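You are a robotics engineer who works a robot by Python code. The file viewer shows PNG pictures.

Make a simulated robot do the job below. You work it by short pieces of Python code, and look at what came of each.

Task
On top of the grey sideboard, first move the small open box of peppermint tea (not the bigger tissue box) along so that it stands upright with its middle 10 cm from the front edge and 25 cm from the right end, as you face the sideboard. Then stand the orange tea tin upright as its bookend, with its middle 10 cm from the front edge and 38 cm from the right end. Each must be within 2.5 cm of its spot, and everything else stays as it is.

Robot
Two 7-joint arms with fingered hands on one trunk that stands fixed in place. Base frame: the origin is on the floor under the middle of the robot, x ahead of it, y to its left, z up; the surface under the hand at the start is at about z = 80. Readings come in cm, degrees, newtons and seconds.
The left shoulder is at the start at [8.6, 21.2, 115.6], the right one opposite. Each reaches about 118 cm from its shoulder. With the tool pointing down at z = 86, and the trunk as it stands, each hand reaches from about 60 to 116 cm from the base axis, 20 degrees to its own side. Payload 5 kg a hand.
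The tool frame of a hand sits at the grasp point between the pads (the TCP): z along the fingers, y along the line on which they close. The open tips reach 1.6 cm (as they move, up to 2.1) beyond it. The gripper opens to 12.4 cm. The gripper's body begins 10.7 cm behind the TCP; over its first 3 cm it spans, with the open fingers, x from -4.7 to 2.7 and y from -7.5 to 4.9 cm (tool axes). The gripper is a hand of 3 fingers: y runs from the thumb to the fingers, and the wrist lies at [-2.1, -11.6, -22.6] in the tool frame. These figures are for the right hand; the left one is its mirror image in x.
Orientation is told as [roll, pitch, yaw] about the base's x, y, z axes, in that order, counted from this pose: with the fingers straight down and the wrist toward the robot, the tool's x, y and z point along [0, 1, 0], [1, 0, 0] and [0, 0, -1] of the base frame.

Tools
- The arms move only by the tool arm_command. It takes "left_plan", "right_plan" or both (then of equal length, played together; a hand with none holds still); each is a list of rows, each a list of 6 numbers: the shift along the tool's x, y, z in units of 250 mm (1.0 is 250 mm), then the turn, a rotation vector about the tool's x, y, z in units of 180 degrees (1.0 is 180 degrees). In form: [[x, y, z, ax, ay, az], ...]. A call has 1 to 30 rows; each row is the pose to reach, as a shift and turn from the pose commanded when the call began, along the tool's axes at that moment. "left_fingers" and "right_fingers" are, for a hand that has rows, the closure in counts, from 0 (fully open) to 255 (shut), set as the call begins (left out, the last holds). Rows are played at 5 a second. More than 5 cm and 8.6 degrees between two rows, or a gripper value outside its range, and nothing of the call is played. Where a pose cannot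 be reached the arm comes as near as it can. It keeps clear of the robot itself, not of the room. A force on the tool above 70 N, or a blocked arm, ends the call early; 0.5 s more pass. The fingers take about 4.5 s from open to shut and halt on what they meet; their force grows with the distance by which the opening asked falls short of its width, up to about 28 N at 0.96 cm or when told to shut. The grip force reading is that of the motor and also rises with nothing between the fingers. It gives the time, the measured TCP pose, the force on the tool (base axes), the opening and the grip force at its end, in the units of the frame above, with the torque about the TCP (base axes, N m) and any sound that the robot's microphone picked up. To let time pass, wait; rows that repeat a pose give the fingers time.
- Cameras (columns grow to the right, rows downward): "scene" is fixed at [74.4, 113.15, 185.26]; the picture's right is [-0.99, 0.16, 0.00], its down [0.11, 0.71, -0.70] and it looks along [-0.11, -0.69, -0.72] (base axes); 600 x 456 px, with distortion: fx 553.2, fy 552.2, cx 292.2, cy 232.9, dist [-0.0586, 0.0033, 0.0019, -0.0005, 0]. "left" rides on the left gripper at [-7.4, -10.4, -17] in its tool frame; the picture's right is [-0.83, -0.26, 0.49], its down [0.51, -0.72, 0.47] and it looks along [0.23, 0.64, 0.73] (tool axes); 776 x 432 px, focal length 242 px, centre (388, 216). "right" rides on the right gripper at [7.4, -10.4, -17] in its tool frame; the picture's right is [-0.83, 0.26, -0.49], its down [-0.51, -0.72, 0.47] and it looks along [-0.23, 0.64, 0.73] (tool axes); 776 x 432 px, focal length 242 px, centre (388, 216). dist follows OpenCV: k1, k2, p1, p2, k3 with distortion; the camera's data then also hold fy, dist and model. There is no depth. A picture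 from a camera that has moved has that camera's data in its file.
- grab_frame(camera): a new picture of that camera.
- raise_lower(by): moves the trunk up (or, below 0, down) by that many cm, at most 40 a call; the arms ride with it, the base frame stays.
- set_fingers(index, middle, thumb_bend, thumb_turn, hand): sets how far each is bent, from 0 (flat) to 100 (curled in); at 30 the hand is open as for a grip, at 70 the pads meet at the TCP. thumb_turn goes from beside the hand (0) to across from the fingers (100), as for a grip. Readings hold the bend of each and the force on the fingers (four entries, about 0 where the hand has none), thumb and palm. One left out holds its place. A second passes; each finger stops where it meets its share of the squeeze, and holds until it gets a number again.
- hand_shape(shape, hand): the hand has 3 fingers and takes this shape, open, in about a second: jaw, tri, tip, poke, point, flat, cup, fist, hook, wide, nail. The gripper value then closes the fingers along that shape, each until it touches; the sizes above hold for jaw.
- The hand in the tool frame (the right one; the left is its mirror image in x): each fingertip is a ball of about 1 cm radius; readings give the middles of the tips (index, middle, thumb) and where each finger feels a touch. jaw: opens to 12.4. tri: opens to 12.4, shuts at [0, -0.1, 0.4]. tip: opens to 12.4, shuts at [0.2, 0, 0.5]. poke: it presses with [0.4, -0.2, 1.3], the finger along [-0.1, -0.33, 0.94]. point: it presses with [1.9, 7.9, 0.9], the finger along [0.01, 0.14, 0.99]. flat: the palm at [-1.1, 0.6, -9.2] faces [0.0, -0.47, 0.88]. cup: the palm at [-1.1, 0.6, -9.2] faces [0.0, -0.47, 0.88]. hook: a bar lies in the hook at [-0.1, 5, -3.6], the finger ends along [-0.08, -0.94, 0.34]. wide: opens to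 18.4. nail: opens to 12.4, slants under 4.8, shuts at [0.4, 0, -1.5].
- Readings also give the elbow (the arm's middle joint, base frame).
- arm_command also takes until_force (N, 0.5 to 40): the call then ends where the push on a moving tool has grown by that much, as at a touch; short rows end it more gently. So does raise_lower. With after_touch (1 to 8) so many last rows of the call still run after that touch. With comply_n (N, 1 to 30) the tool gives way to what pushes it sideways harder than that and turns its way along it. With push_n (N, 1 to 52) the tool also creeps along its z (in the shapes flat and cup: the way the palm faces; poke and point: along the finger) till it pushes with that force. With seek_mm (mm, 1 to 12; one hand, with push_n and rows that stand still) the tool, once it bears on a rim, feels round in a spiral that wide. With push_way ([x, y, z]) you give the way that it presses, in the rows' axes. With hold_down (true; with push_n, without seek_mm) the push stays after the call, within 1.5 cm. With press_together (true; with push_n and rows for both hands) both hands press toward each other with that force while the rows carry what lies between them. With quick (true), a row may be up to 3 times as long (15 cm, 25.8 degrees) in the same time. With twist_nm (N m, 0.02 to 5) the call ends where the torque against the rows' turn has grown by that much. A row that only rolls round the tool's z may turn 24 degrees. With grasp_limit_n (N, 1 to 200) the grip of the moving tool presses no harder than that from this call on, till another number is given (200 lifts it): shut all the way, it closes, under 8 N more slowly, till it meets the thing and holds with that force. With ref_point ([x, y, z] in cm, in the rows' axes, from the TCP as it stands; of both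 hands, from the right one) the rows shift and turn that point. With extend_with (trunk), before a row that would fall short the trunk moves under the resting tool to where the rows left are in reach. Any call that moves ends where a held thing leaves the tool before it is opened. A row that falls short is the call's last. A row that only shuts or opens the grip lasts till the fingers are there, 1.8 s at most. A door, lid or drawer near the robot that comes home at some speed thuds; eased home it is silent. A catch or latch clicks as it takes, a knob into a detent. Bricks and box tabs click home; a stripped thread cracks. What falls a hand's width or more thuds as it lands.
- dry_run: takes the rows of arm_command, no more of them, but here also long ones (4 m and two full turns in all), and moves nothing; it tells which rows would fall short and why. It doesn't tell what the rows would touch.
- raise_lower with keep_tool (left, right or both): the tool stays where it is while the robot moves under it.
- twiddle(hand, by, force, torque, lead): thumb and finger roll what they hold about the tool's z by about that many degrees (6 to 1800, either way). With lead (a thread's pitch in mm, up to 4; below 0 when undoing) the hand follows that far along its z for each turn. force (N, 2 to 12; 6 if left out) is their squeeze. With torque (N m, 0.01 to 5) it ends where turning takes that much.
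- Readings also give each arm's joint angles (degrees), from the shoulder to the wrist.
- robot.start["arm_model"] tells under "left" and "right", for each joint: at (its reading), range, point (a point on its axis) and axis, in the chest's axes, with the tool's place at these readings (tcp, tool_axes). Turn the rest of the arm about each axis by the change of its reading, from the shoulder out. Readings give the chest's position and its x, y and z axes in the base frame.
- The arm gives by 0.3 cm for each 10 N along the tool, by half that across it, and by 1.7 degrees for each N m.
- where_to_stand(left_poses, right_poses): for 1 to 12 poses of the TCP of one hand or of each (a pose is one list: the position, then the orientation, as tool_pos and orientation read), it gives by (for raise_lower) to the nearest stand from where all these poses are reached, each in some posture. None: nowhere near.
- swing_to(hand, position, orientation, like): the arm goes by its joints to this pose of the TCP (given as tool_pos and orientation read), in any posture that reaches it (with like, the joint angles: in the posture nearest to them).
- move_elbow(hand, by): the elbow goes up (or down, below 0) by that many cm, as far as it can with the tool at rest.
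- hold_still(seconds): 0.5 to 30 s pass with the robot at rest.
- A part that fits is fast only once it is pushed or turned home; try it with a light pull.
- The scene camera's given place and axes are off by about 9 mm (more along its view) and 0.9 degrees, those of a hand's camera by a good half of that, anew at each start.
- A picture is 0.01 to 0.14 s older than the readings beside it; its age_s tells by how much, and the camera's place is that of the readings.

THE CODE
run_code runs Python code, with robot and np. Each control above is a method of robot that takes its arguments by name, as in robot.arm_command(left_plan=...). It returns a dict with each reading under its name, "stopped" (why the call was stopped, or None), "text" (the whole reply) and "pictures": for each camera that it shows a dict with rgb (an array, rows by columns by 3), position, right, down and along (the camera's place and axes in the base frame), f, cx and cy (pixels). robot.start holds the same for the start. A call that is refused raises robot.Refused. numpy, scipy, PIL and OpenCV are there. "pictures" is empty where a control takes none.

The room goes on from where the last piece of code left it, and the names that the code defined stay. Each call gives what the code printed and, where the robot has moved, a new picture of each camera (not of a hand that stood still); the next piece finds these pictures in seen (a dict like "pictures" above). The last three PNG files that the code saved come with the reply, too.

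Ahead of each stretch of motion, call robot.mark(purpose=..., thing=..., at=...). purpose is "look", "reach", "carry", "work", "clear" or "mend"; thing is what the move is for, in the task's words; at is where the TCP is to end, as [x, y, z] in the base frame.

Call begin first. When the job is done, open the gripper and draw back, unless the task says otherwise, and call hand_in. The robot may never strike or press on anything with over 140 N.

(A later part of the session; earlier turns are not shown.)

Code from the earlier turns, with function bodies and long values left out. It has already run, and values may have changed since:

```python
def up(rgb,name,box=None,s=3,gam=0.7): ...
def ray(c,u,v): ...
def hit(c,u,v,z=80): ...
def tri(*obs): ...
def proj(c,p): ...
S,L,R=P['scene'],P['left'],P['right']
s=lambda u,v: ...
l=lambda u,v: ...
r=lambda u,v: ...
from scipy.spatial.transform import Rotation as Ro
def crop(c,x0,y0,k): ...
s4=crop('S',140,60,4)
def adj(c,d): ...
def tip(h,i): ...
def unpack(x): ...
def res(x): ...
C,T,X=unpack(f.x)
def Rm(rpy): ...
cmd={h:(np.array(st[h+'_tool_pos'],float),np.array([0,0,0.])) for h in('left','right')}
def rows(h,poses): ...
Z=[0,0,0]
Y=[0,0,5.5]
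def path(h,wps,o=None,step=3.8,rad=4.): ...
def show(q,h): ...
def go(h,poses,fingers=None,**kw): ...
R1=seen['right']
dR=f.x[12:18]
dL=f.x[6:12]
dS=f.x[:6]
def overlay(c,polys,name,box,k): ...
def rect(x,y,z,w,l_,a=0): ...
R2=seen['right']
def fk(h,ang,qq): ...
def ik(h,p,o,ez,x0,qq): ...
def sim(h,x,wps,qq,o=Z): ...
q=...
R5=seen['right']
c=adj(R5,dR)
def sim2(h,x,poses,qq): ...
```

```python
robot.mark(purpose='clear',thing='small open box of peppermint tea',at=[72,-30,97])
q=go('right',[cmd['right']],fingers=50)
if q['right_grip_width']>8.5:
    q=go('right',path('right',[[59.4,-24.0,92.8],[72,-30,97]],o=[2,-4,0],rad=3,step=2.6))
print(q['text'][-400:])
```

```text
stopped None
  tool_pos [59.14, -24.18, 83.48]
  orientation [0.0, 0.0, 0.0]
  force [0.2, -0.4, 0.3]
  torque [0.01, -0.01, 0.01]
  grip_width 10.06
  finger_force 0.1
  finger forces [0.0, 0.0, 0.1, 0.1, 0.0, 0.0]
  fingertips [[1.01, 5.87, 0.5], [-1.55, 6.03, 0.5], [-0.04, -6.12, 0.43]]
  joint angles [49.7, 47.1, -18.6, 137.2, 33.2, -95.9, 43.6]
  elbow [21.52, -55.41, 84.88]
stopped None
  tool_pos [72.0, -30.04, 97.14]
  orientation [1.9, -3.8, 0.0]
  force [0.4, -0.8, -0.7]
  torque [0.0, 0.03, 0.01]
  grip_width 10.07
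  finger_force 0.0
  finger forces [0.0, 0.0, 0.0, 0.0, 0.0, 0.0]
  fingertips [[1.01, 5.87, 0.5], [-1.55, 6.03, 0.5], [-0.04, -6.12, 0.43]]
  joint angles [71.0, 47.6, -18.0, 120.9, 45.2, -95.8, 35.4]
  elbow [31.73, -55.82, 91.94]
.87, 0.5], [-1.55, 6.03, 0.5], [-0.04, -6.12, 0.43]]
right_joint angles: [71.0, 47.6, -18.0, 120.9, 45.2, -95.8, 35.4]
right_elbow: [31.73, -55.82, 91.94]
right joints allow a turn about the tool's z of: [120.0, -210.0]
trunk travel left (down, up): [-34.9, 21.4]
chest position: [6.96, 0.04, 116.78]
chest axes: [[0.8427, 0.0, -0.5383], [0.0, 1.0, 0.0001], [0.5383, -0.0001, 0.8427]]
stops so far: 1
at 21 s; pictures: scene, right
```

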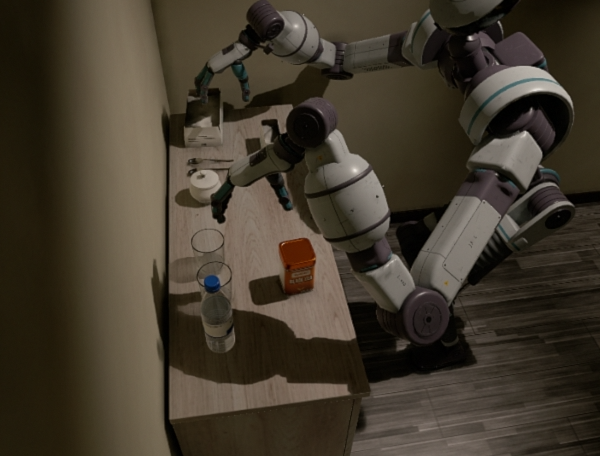

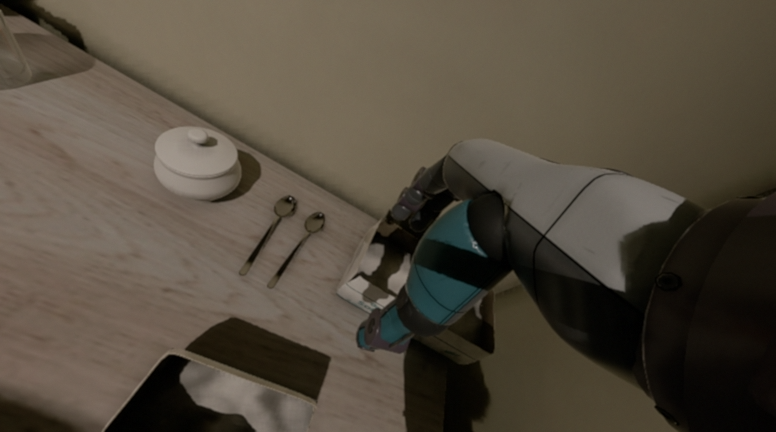

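```python
R6=seen['right'];S6=seen['scene']
print('box top corners',[hit(adj(R6,dR),u,v,87.8).round(1) for u,v in[(166,352),(317,402)]])
print('tin base',[hit(adj(R2,dR),u/2,v/2,80.05).round(1)[:2] for u,v in[(355,490),(330,530),(225,660),(150,700),(60,690),(0,684)]])
print('tin top',[hit(adj(R1,dR),u/3,130+v/3,91.7).round(1)[:2] for u,v in[(0,180),(200,152),(430,238),(500,345),(290,600),(130,650),(0,628)]])
save=dict(cmd)
x=q['left_joint angles']
for w,o in[([[59.6,28.7,97.5]],Y),([[59.6,28.7,87.2]],Y),([[59.6,28.7,91],[59.3,10,91]],Z),([[59.1,-11.3,91],[59.1,-11.3,87.2]],Z),([[59.1,-11.3,98],[61,4,101]],Z)]:
    pp=path('left',w,o=o);x=sim2('left',x,pp,q);cmd['left']=pp[-1]
    print('   forearm',fk('left',x,q)[2][4].round(1))
cmd=save
print(proj(C['S'],[24,70,90]),hit(C['S'],599,455,0),hit(C['S'],400,455,0))
```

```text
box top corners [array([ 61.4, -17.8,  87.8]), array([ 61.7, -29.9,  87.8])]
tin base [array([62.9, 25.5]), array([61.4, 25.1]), array([57.4, 24.7]), array([56.2, 25.3]), array([55.8, 27. ]), array([55.6, 28. ])]
tin top [array([61.1, 32.5]), array([62.9, 31.3]), array([63.3, 27.6]), array([62. , 25.2]), array([57.3, 24.6]), array([56.1, 25.6]), array([56., 27.])]
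[59.6 28.7 97.5] [0.  0.  5.5] j [  64.   44.   -9.  137.   44. -115.   42.] min j6 -115.0 max j4 137.0 elbow [29.7 54.  87.8] y 50.9 54.0 cam [ 50.   20.3 114.5]
   forearm [37.8 47.2 97.8]
[59.6 28.7 87.2] [0.  0.  5.5] j [  49.   45.   -9.  137.   35. -102.   41.] min j6 -114.0 max j4 138.0 elbow [21.9 54.5 83.8] y 54.1 54.5 cam [ 50.   20.3 104.2]
   forearm [32.3 47.5 91.3]
[59.3 10.  91. ] [0. 0. 0.] j [  69.   28.  -33.  138.   26. -118.   49.] min j6 -118.0 max j4 139.0 elbow [36.5 41.6 82.4] y 41.6 54.5 cam [ 48.9   2.6 108. ]
   forearm [42.5 32.1 91.7]
[ 59.1 -11.3  87.2] [0. 0. 0.] j [  75.    8.  -54.  124.   10. -120.   59.] min j6 -124.0 max j4 137.0 elbow [42.3 24.7 81.7] y 23.8 41.1 cam [ 48.7 -18.7 104.2]
   forearm [46.  13.1 89.6]
[ 61.   4. 101.] [0. 0. 0.] j [  82.   15.  -33.  132.   25. -132.   48.] min j6 -132.0 max j4 132.0 elbow [46.  31.4 87.3] y 21.3 31.4 cam [ 50.6  -3.4 118. ]
   forearm [49.5 22.9 98.7]
[516.42022505 394.93548758] [-42.26120862  55.92189913   0.        ] [25.72996355 44.37077633  0.        ]
at 21 s; pictures: none, as the robot has not moved
```

```python
Y=[0,0,6]
pp=path('left',[[59.5,28.6,98],[59.5,28.6,87.9]],o=Y,step=3.0)
d=robot.dry_run(left_plan=rows('left',pp))['text'];print(d)
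if d.startswith('every row'):
    robot.mark(purpose='reach',thing='orange tea tin',at=[59.5,28.6,87.9])
    q=go('left',pp);print(q['text'][-300:])
```

```text
every row is in reach
left fingertips at the last pose, as now bent (base frame): [[66.7, 28.3, 87.4], [66.4, 30.8, 87.3], [52.3, 27.7, 87.6]]
stopped None
  tool_pos [59.48, 28.52, 87.8]
  orientation [0.0, -0.1, 5.8]
  force [0.5, 0.1, -0.2]
  torque [-0.04, -0.01, 0.01]
  grip_width 12.36
  finger_force 0.0
  finger forces [0.0, 0.0, 0.0, 0.1, 0.1, 0.0]
  fingertips [[-0.94, 7.11, 0.4], [1.53, 7.1, 0.45], [0.02, -7.25, 0.22]]
  joint angles [60.1, 62.5, -27.1, 137.2, 42.9, -90.9, 57.2]
  elbow [22.54, 62.77, 95.97]
.0, 45.1, -95.7, 35.4]
right_elbow: [31.8, -55.85, 91.87]
left joints allow a turn about the tool's z of: [240.0, -90.0]
trunk travel left (down, up): [-34.9, 21.4]
chest position: [6.97, 0.05, 116.82]
chest axes: [[0.843, -0.0001, -0.5379], [0.0, 1.0, -0.0001], [0.5379, 0.0, 0.843]]
stops so far: 1
at 23 s; pictures: scene, left
```

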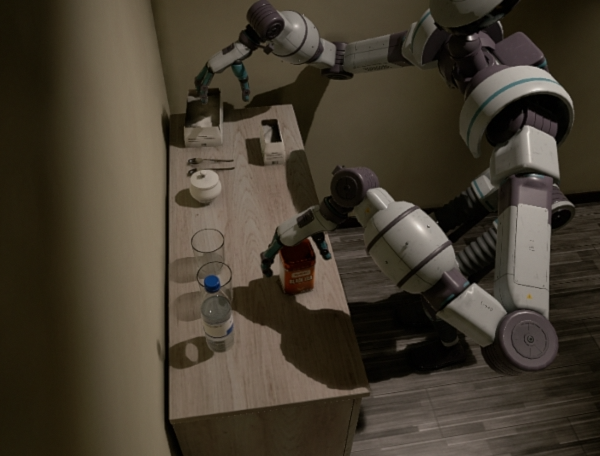

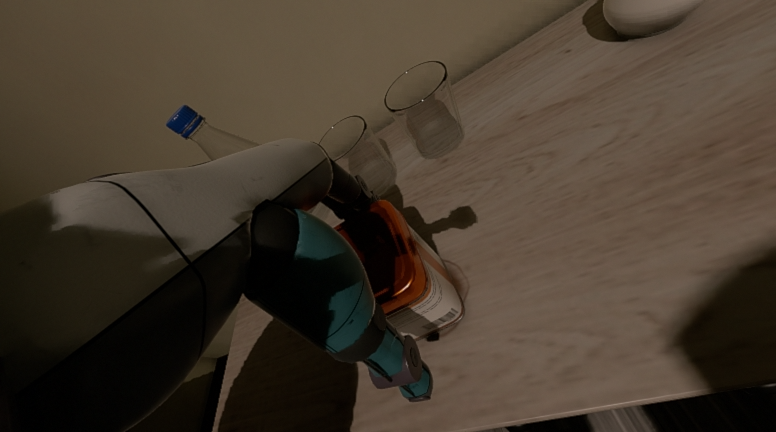

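```python
S7=seen['scene'];L7=seen['left']
q=go('left',[cmd['left']],fingers=255,grasp_limit_n=12)
print(q.get('left_touch'))
pp=path('left',[[59.5,28.6,92],[59.1,-11.3,92],[59.1,-11.3,89]],o=Z,step=3.4)
x=sim2('left',q['left_joint angles'],pp,q);print(fk('left',x,q)[2][4])
print(robot.dry_run(left_plan=rows('left',pp))['text'])
print('front edge by left cam',[hit(adj(L7,dL),u,v,80.05).round(1)[:2] for u,v in[(500,427),(640,405),(770,387)]])
overlay(adj(S7,dS),[rect(59.0,-24.3,80.1,6.1,13.6),rect(59.0,-24.3,87.8,4.8,12),rect(69.6,5.5,80.1,41.3,109.4)],'s.png',(220,85,340,195),8)
```

```text
stopped None
  tool_pos [59.53, 28.5, 87.63]
  orientation [0.1, -0.1, 5.8]
  force [-1.8, 0.9, -0.5]
  torque [0.02, -0.03, 0.03]
  grip_width 6.82
  finger_force 11.2
  finger forces [6.8, 3.8, 0.1, 0.1, 11.5, 0.0]
  fingertips [[-0.73, 4.38, 0.46], [1.47, 4.39, 0.47], [0.0, -4.47, 0.4]]
  joint angles [60.0, 62.4, -27.1, 137.2, 42.8, -90.9, 57.2]
  elbow [21.83, 63.0, 96.67]
[[-0.78, 3.68, 0.56], [1.44, 3.6, 0.53], [-0.01, -3.74, 0.44]]
[ 59.1 -11.3  89. ] [0. 0. 0.] j [  85.   13.  -61.  124.   23. -119.   72.] min j6 -122.0 max j4 139.0 elbow [47.4 28.7 88.5] y 28.2 62.9 cam [ 48.7 -18.7 106. ]
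[49.65843372 15.84071862 95.0711667 ]
every row is in reach
left fingertips at the last pose, as now bent (base frame): [[63.5, -12.2, 88.4], [63.5, -9.9, 88.4], [54.6, -11.4, 88.5]]
front edge by left cam [array([48.6, 24.9]), array([48.6, 16.3]), array([48.5, 10.4])]
at 26 s; pictures: scene, left, s.png
```

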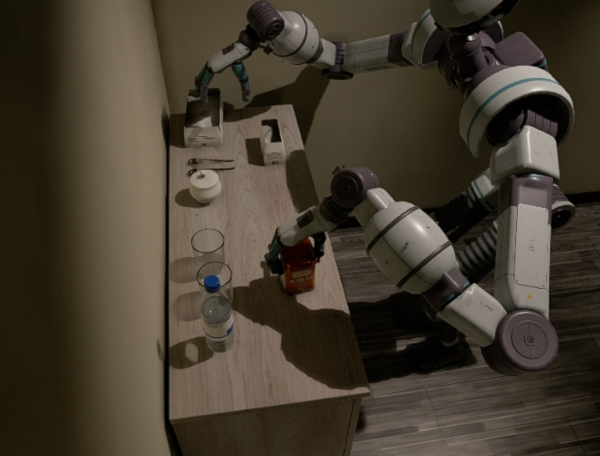

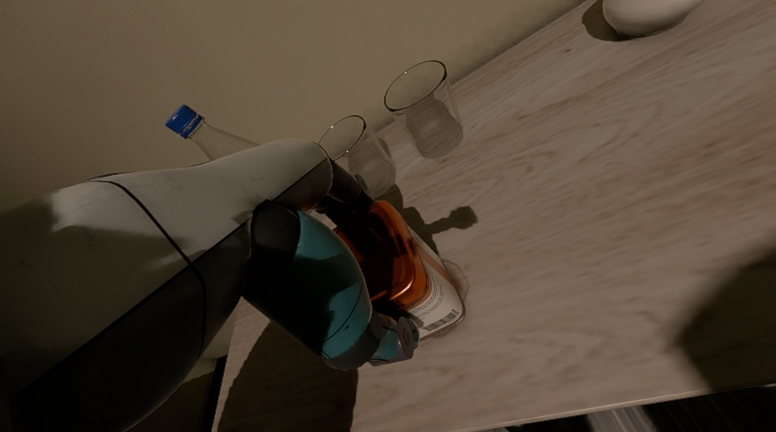

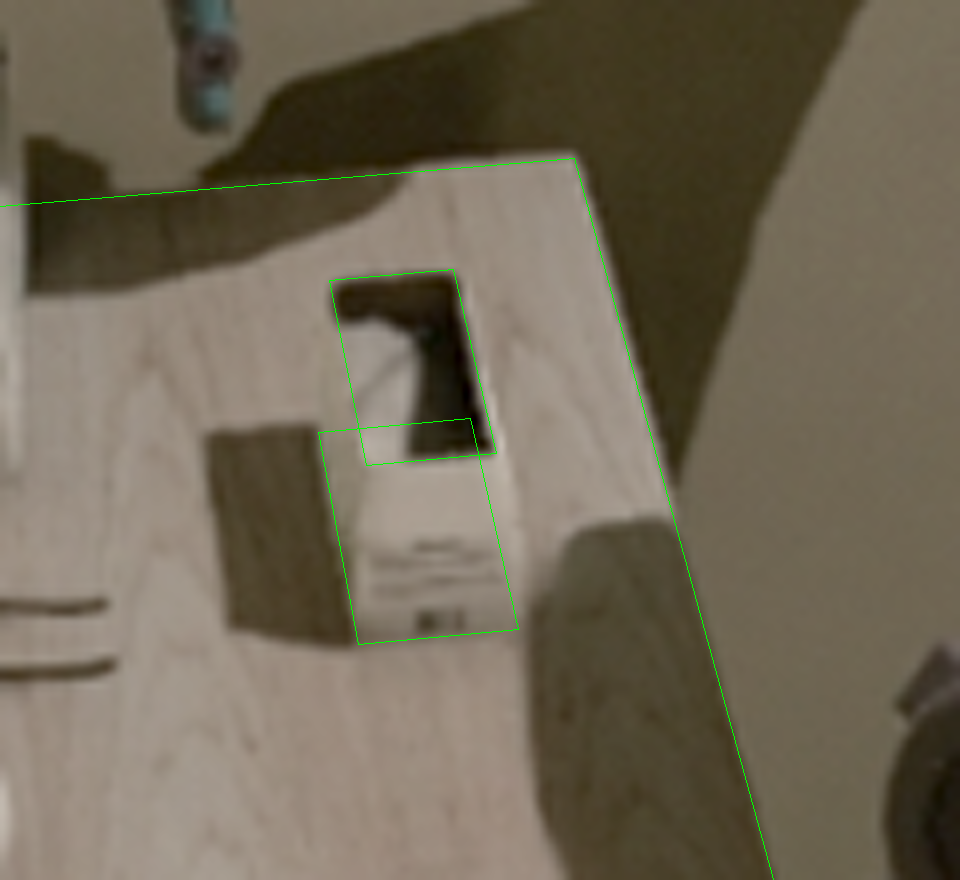

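```python
robot.mark(purpose='carry',thing='orange tea tin',at=[59.0,-11.4,87.7])
q=go('left',path('left',[[59.5,28.6,92],[59.0,-11.4,92],[59.0,-11.4,88.8]],o=Z,step=3.2))
if not q['stopped'] and q['left_elbow'][2]>92 and q['left_grip_width']>6.4:
    q=go('left',[([59.0,-11.4,z],Z) for z in(88.4,88.1,87.85,87.65,87.5,87.35,87.2)],until_force=3)
print(q['text'][-450:])
```

```text
stopped None
  tool_pos [59.05, -11.56, 88.7]
  orientation [0.2, 0.2, 0.4]
  force [0.2, 0.0, -4.5]
  torque [-0.01, -0.01, -0.01]
  grip_width 6.82
  finger_force 11.8
  finger forces [7.0, 4.5, 0.0, 0.0, 11.6, 0.1]
  fingertips [[-0.73, 4.38, 0.46], [1.47, 4.39, 0.47], [0.0, -4.47, 0.4]]
  joint angles [113.0, 19.9, -86.9, 123.9, 45.8, -102.2, 98.1]
  elbow [54.3, 34.13, 108.03]
stopped stopped in row 5 (left hand): the force on the tool changed by as much as was asked; the commanded pose now lies on the row's line, as far along as the tool got
  tool_pos [59.15, -11.55, 87.69]
  orientation [0.2, 0.1, -0.1]
  force [-0.3, 0.0, -2.6]
  torque [0.04, -0.05, 0.0]
  grip_width 6.84
  finger_force 12.0
  finger forces [7.5, 4.2, 0.1, 0.1, 11.6, 0.0]
  fingertips [[-0.73, 4.38, 0.46], [1.47, 4.39, 0.47], [-0.04, -4.57, 0.4]]
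  joint angles [112.3, 20.1, -87.5, 123.8, 44.8, -101.5, 97.7]
  elbow [54.06, 34.28, 107.47]
-95.9, 35.5]
right_elbow: [32.0, -55.72, 91.8]
left joints allow a turn about the tool's z of: [240.0, -70.0]
trunk travel left (down, up): [-34.8, 21.5]
chest position: [6.99, 0.07, 116.7]
chest axes: [[0.8419, 0.0, -0.5396], [0.0, 1.0, 0.0001], [0.5396, -0.0001, 0.8419]]
stops so far: 1
stopped in row 5 (left hand): the force on the tool changed by as much as was asked; the commanded pose now lies on the row's line, as far along as the tool got
at 32 s; pictures: scene, left
```

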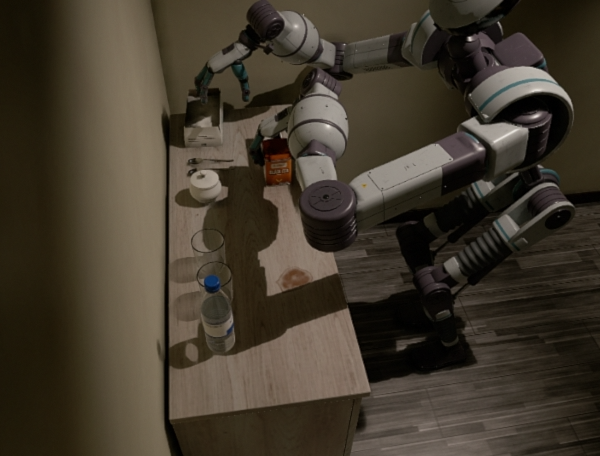

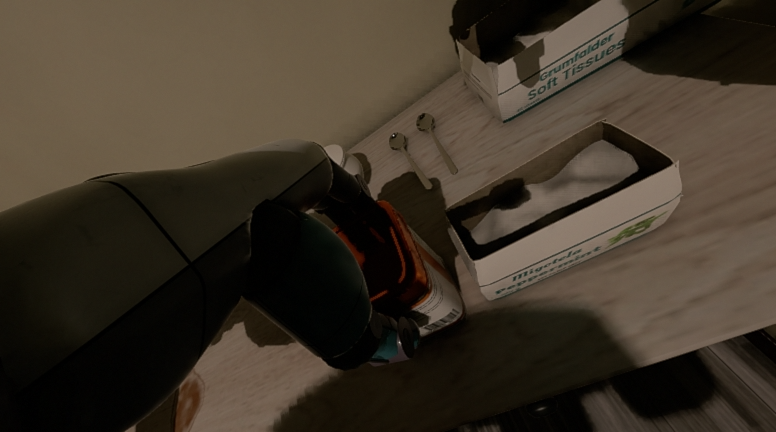

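```python
L8=seen['left']
robot.mark(purpose='clear',thing='orange tea tin',at=[60.5,4,101])
q=go('left',[cmd['left']],fingers=25)
if q['left_grip_width']>9.5:
    pp=path('left',[[59.0,-11.4,99],[60.5,4,101]],step=3.2,rad=3.5)
    d=robot.dry_run(left_plan=rows('left',pp))['text'];print(d)
    if d.startswith('every row'): q=go('left',pp)
print(q['text'][-350:])
```

```text
stopped None
  tool_pos [59.15, -11.55, 87.69]
  orientation [0.2, 0.1, -0.1]
  force [0.0, 0.9, -0.6]
  torque [0.03, -0.03, 0.02]
  grip_width 11.22
  finger_force 0.2
  finger forces [0.0, 0.1, 0.0, 0.1, 0.0, 0.1]
  fingertips [[-0.88, 6.58, 0.47], [1.46, 6.54, 0.49], [-0.01, -6.7, 0.42]]
  joint angles [112.3, 20.1, -87.4, 123.8, 44.8, -101.5, 97.6]
  elbow [54.06, 34.28, 107.47]
every row is in reach
left fingertips at the last pose, as now bent (base frame): [[66.9, 3.2, 100.5], [66.8, 5.6, 100.5], [53.6, 4.1, 100.6]]
stopped None
  tool_pos [60.23, 4.11, 101.03]
  orientation [0.0, 0.0, -0.3]
  force [-1.2, 0.6, 0.1]
  torque [-0.02, 0.02, 0.0]
  grip_width 11.25
  finger_force 0.0
  finger forces [0.1, 0.0, 0.1, 0.0, 0.0, 0.0]
  fingertips [[-0.88, 6.58, 0.47], [1.49, 6.55, 0.5], [-0.01, -6.7, 0.42]]
  joint angles [125.1, 41.3, -81.0, 132.9, 61.5, -96.4, 87.7]
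  elbow [46.87, 50.3, 117.71]

right_joint angles: [70.9, 47.6, -18.0, 120.9, 45.1, -95.6, 35.4]
right_elbow: [32.14, -55.79, 91.88]
left joints allow a turn about the tool's z of: [250.0, -100.0]
trunk travel left (down, up): [-34.8, 21.5]
chest position: [6.91, -0.19, 116.84]
chest axes: [[0.8429, -0.0001, -0.538], [0.0, 1.0, -0.0001], [0.538, 0.0001, 0.8429]]
stops so far: 1
at 37 s; pictures: scene, left
```

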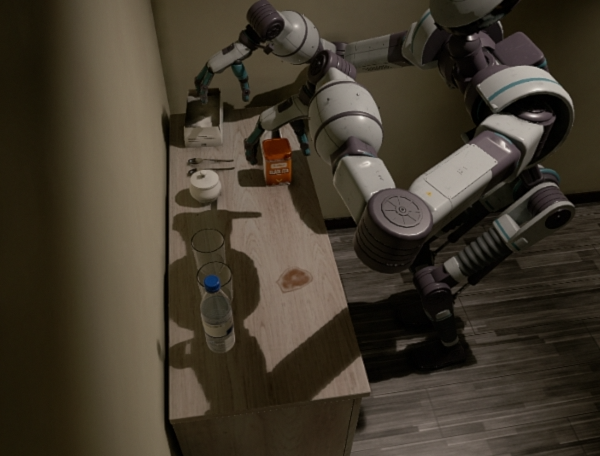

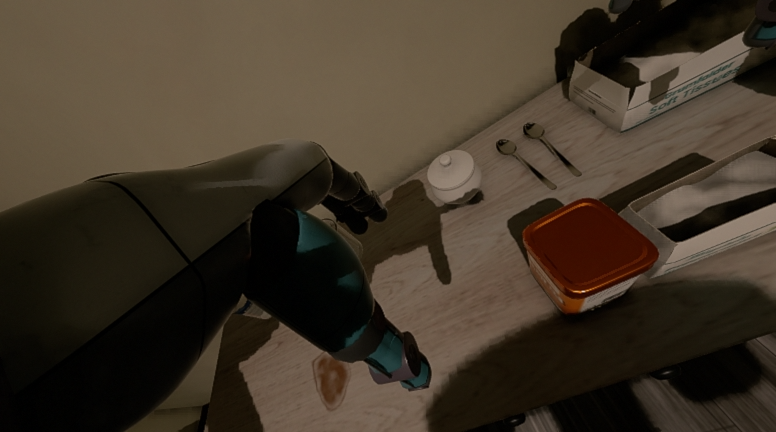

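```python
S9=seen['scene'];L9=seen['left']
polys=[rect(58.9,-24.3,80.1,6.1,13.6),rect(58.9,-24.3,87.8,4.8,12),rect(58.9,-11.3,80.1,7,7),rect(58.9,-11.3,91.7,7.3,7.3),rect(69.6,5.4,80.1,41.4,109.4)]
overlay(adj(S9,dS),polys,'s.png',(220,85,340,215),7)
overlay(adj(L9,dL),polys[:4]+[[[48.9,-20,80.1],[48.9,5,80.1]]],'l.png',(290,60,776,432),3)
both=np.hstack([S['rgb'][70:380,150:360],S9['rgb'][70:380,150:360]]);up(both,'cmp.png',None,3.5)
```

```text
at 37 s; pictures: s.png, l.png, cmp.png
```

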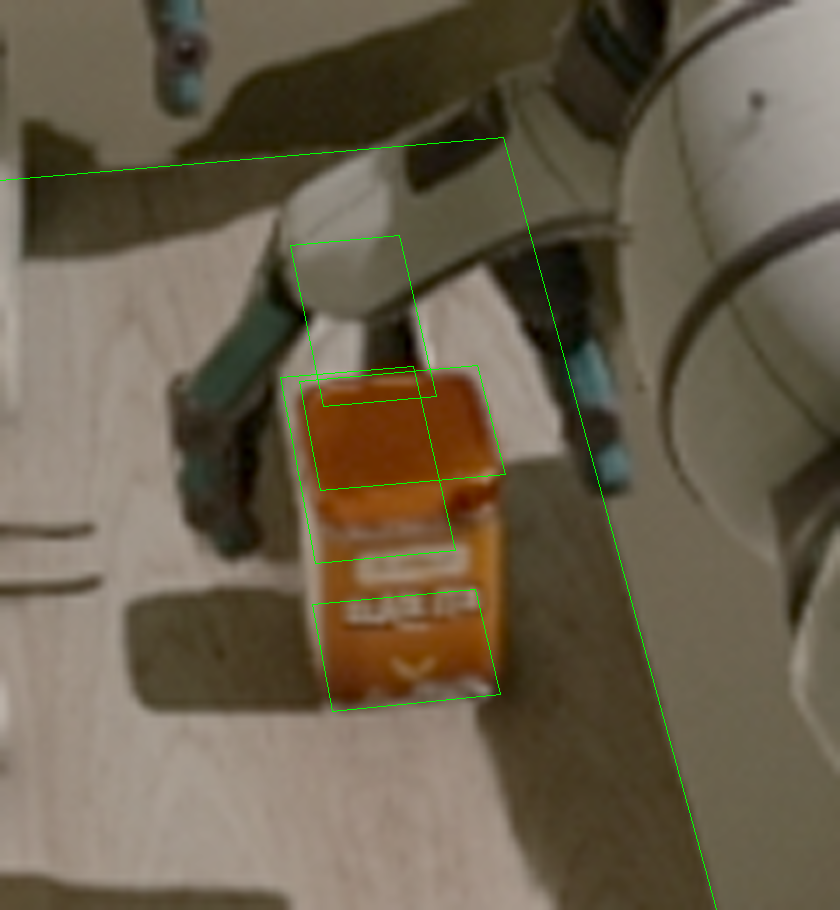

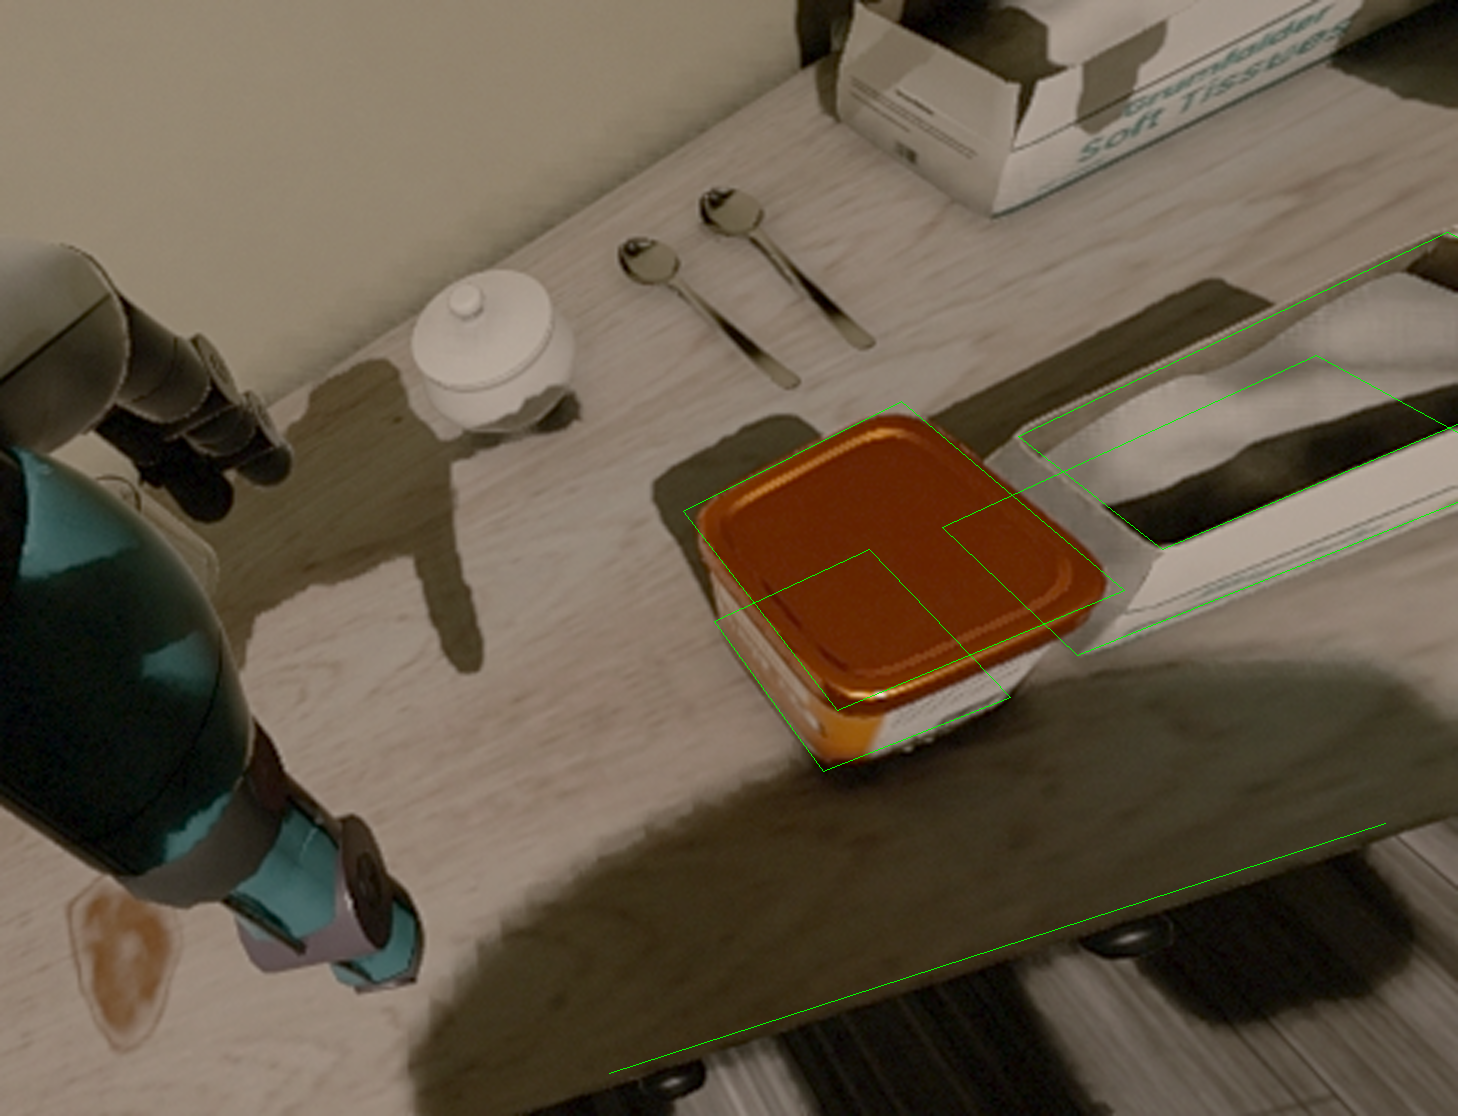

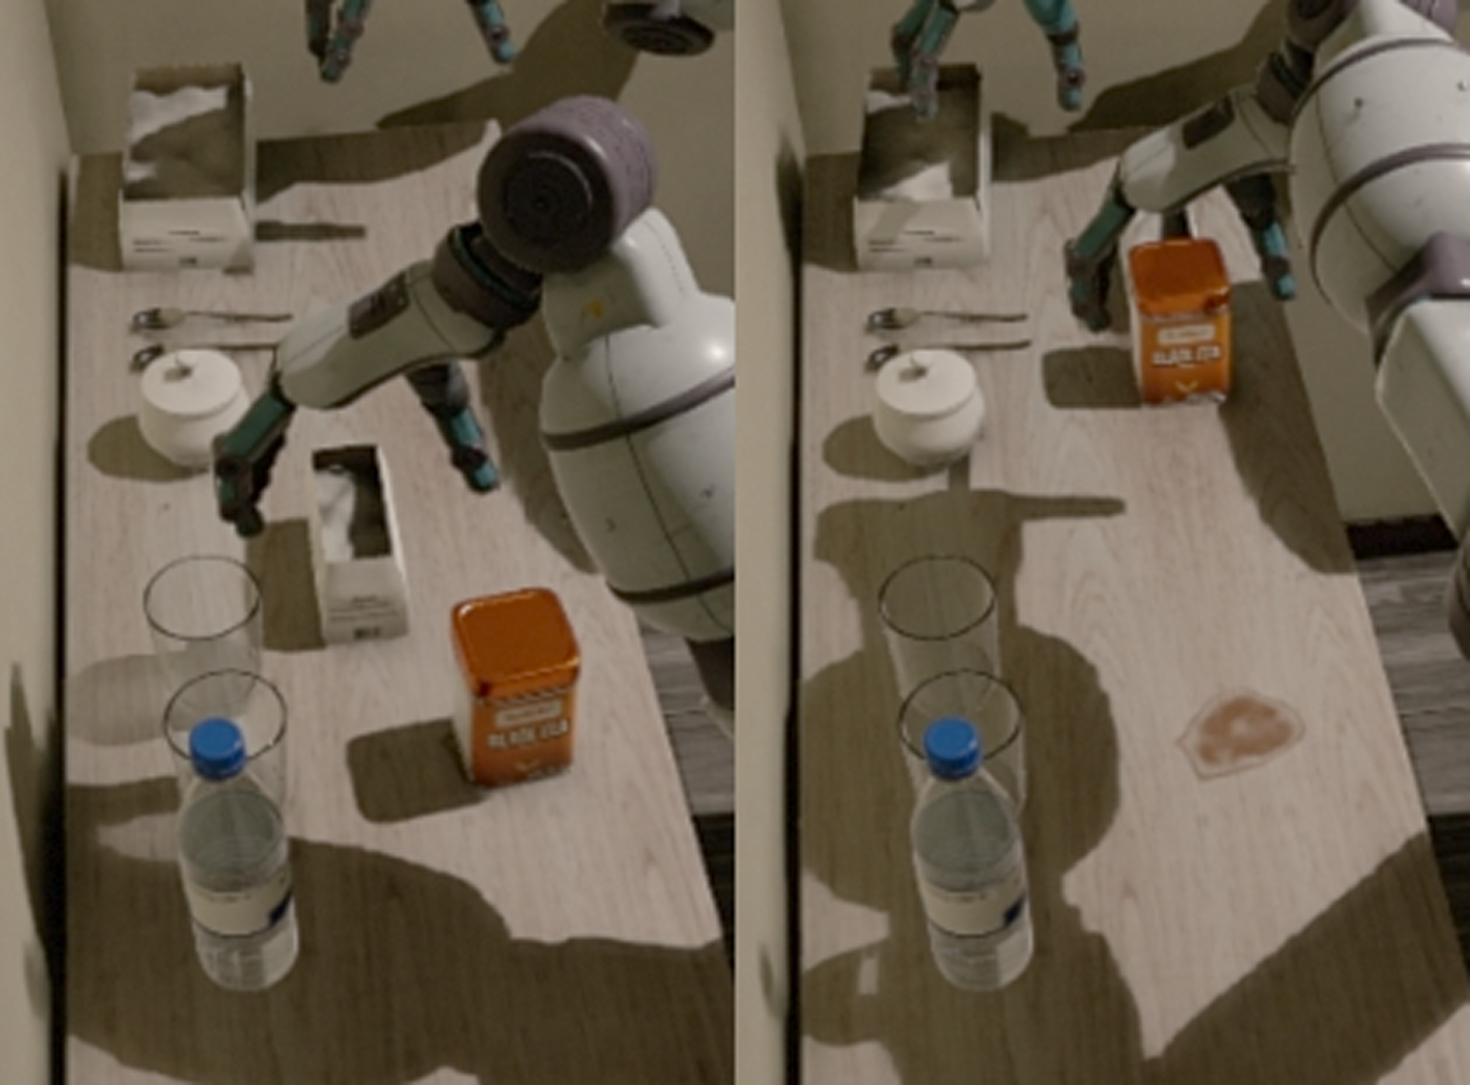

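Request:
hand_in()

```text
Handed in.
```

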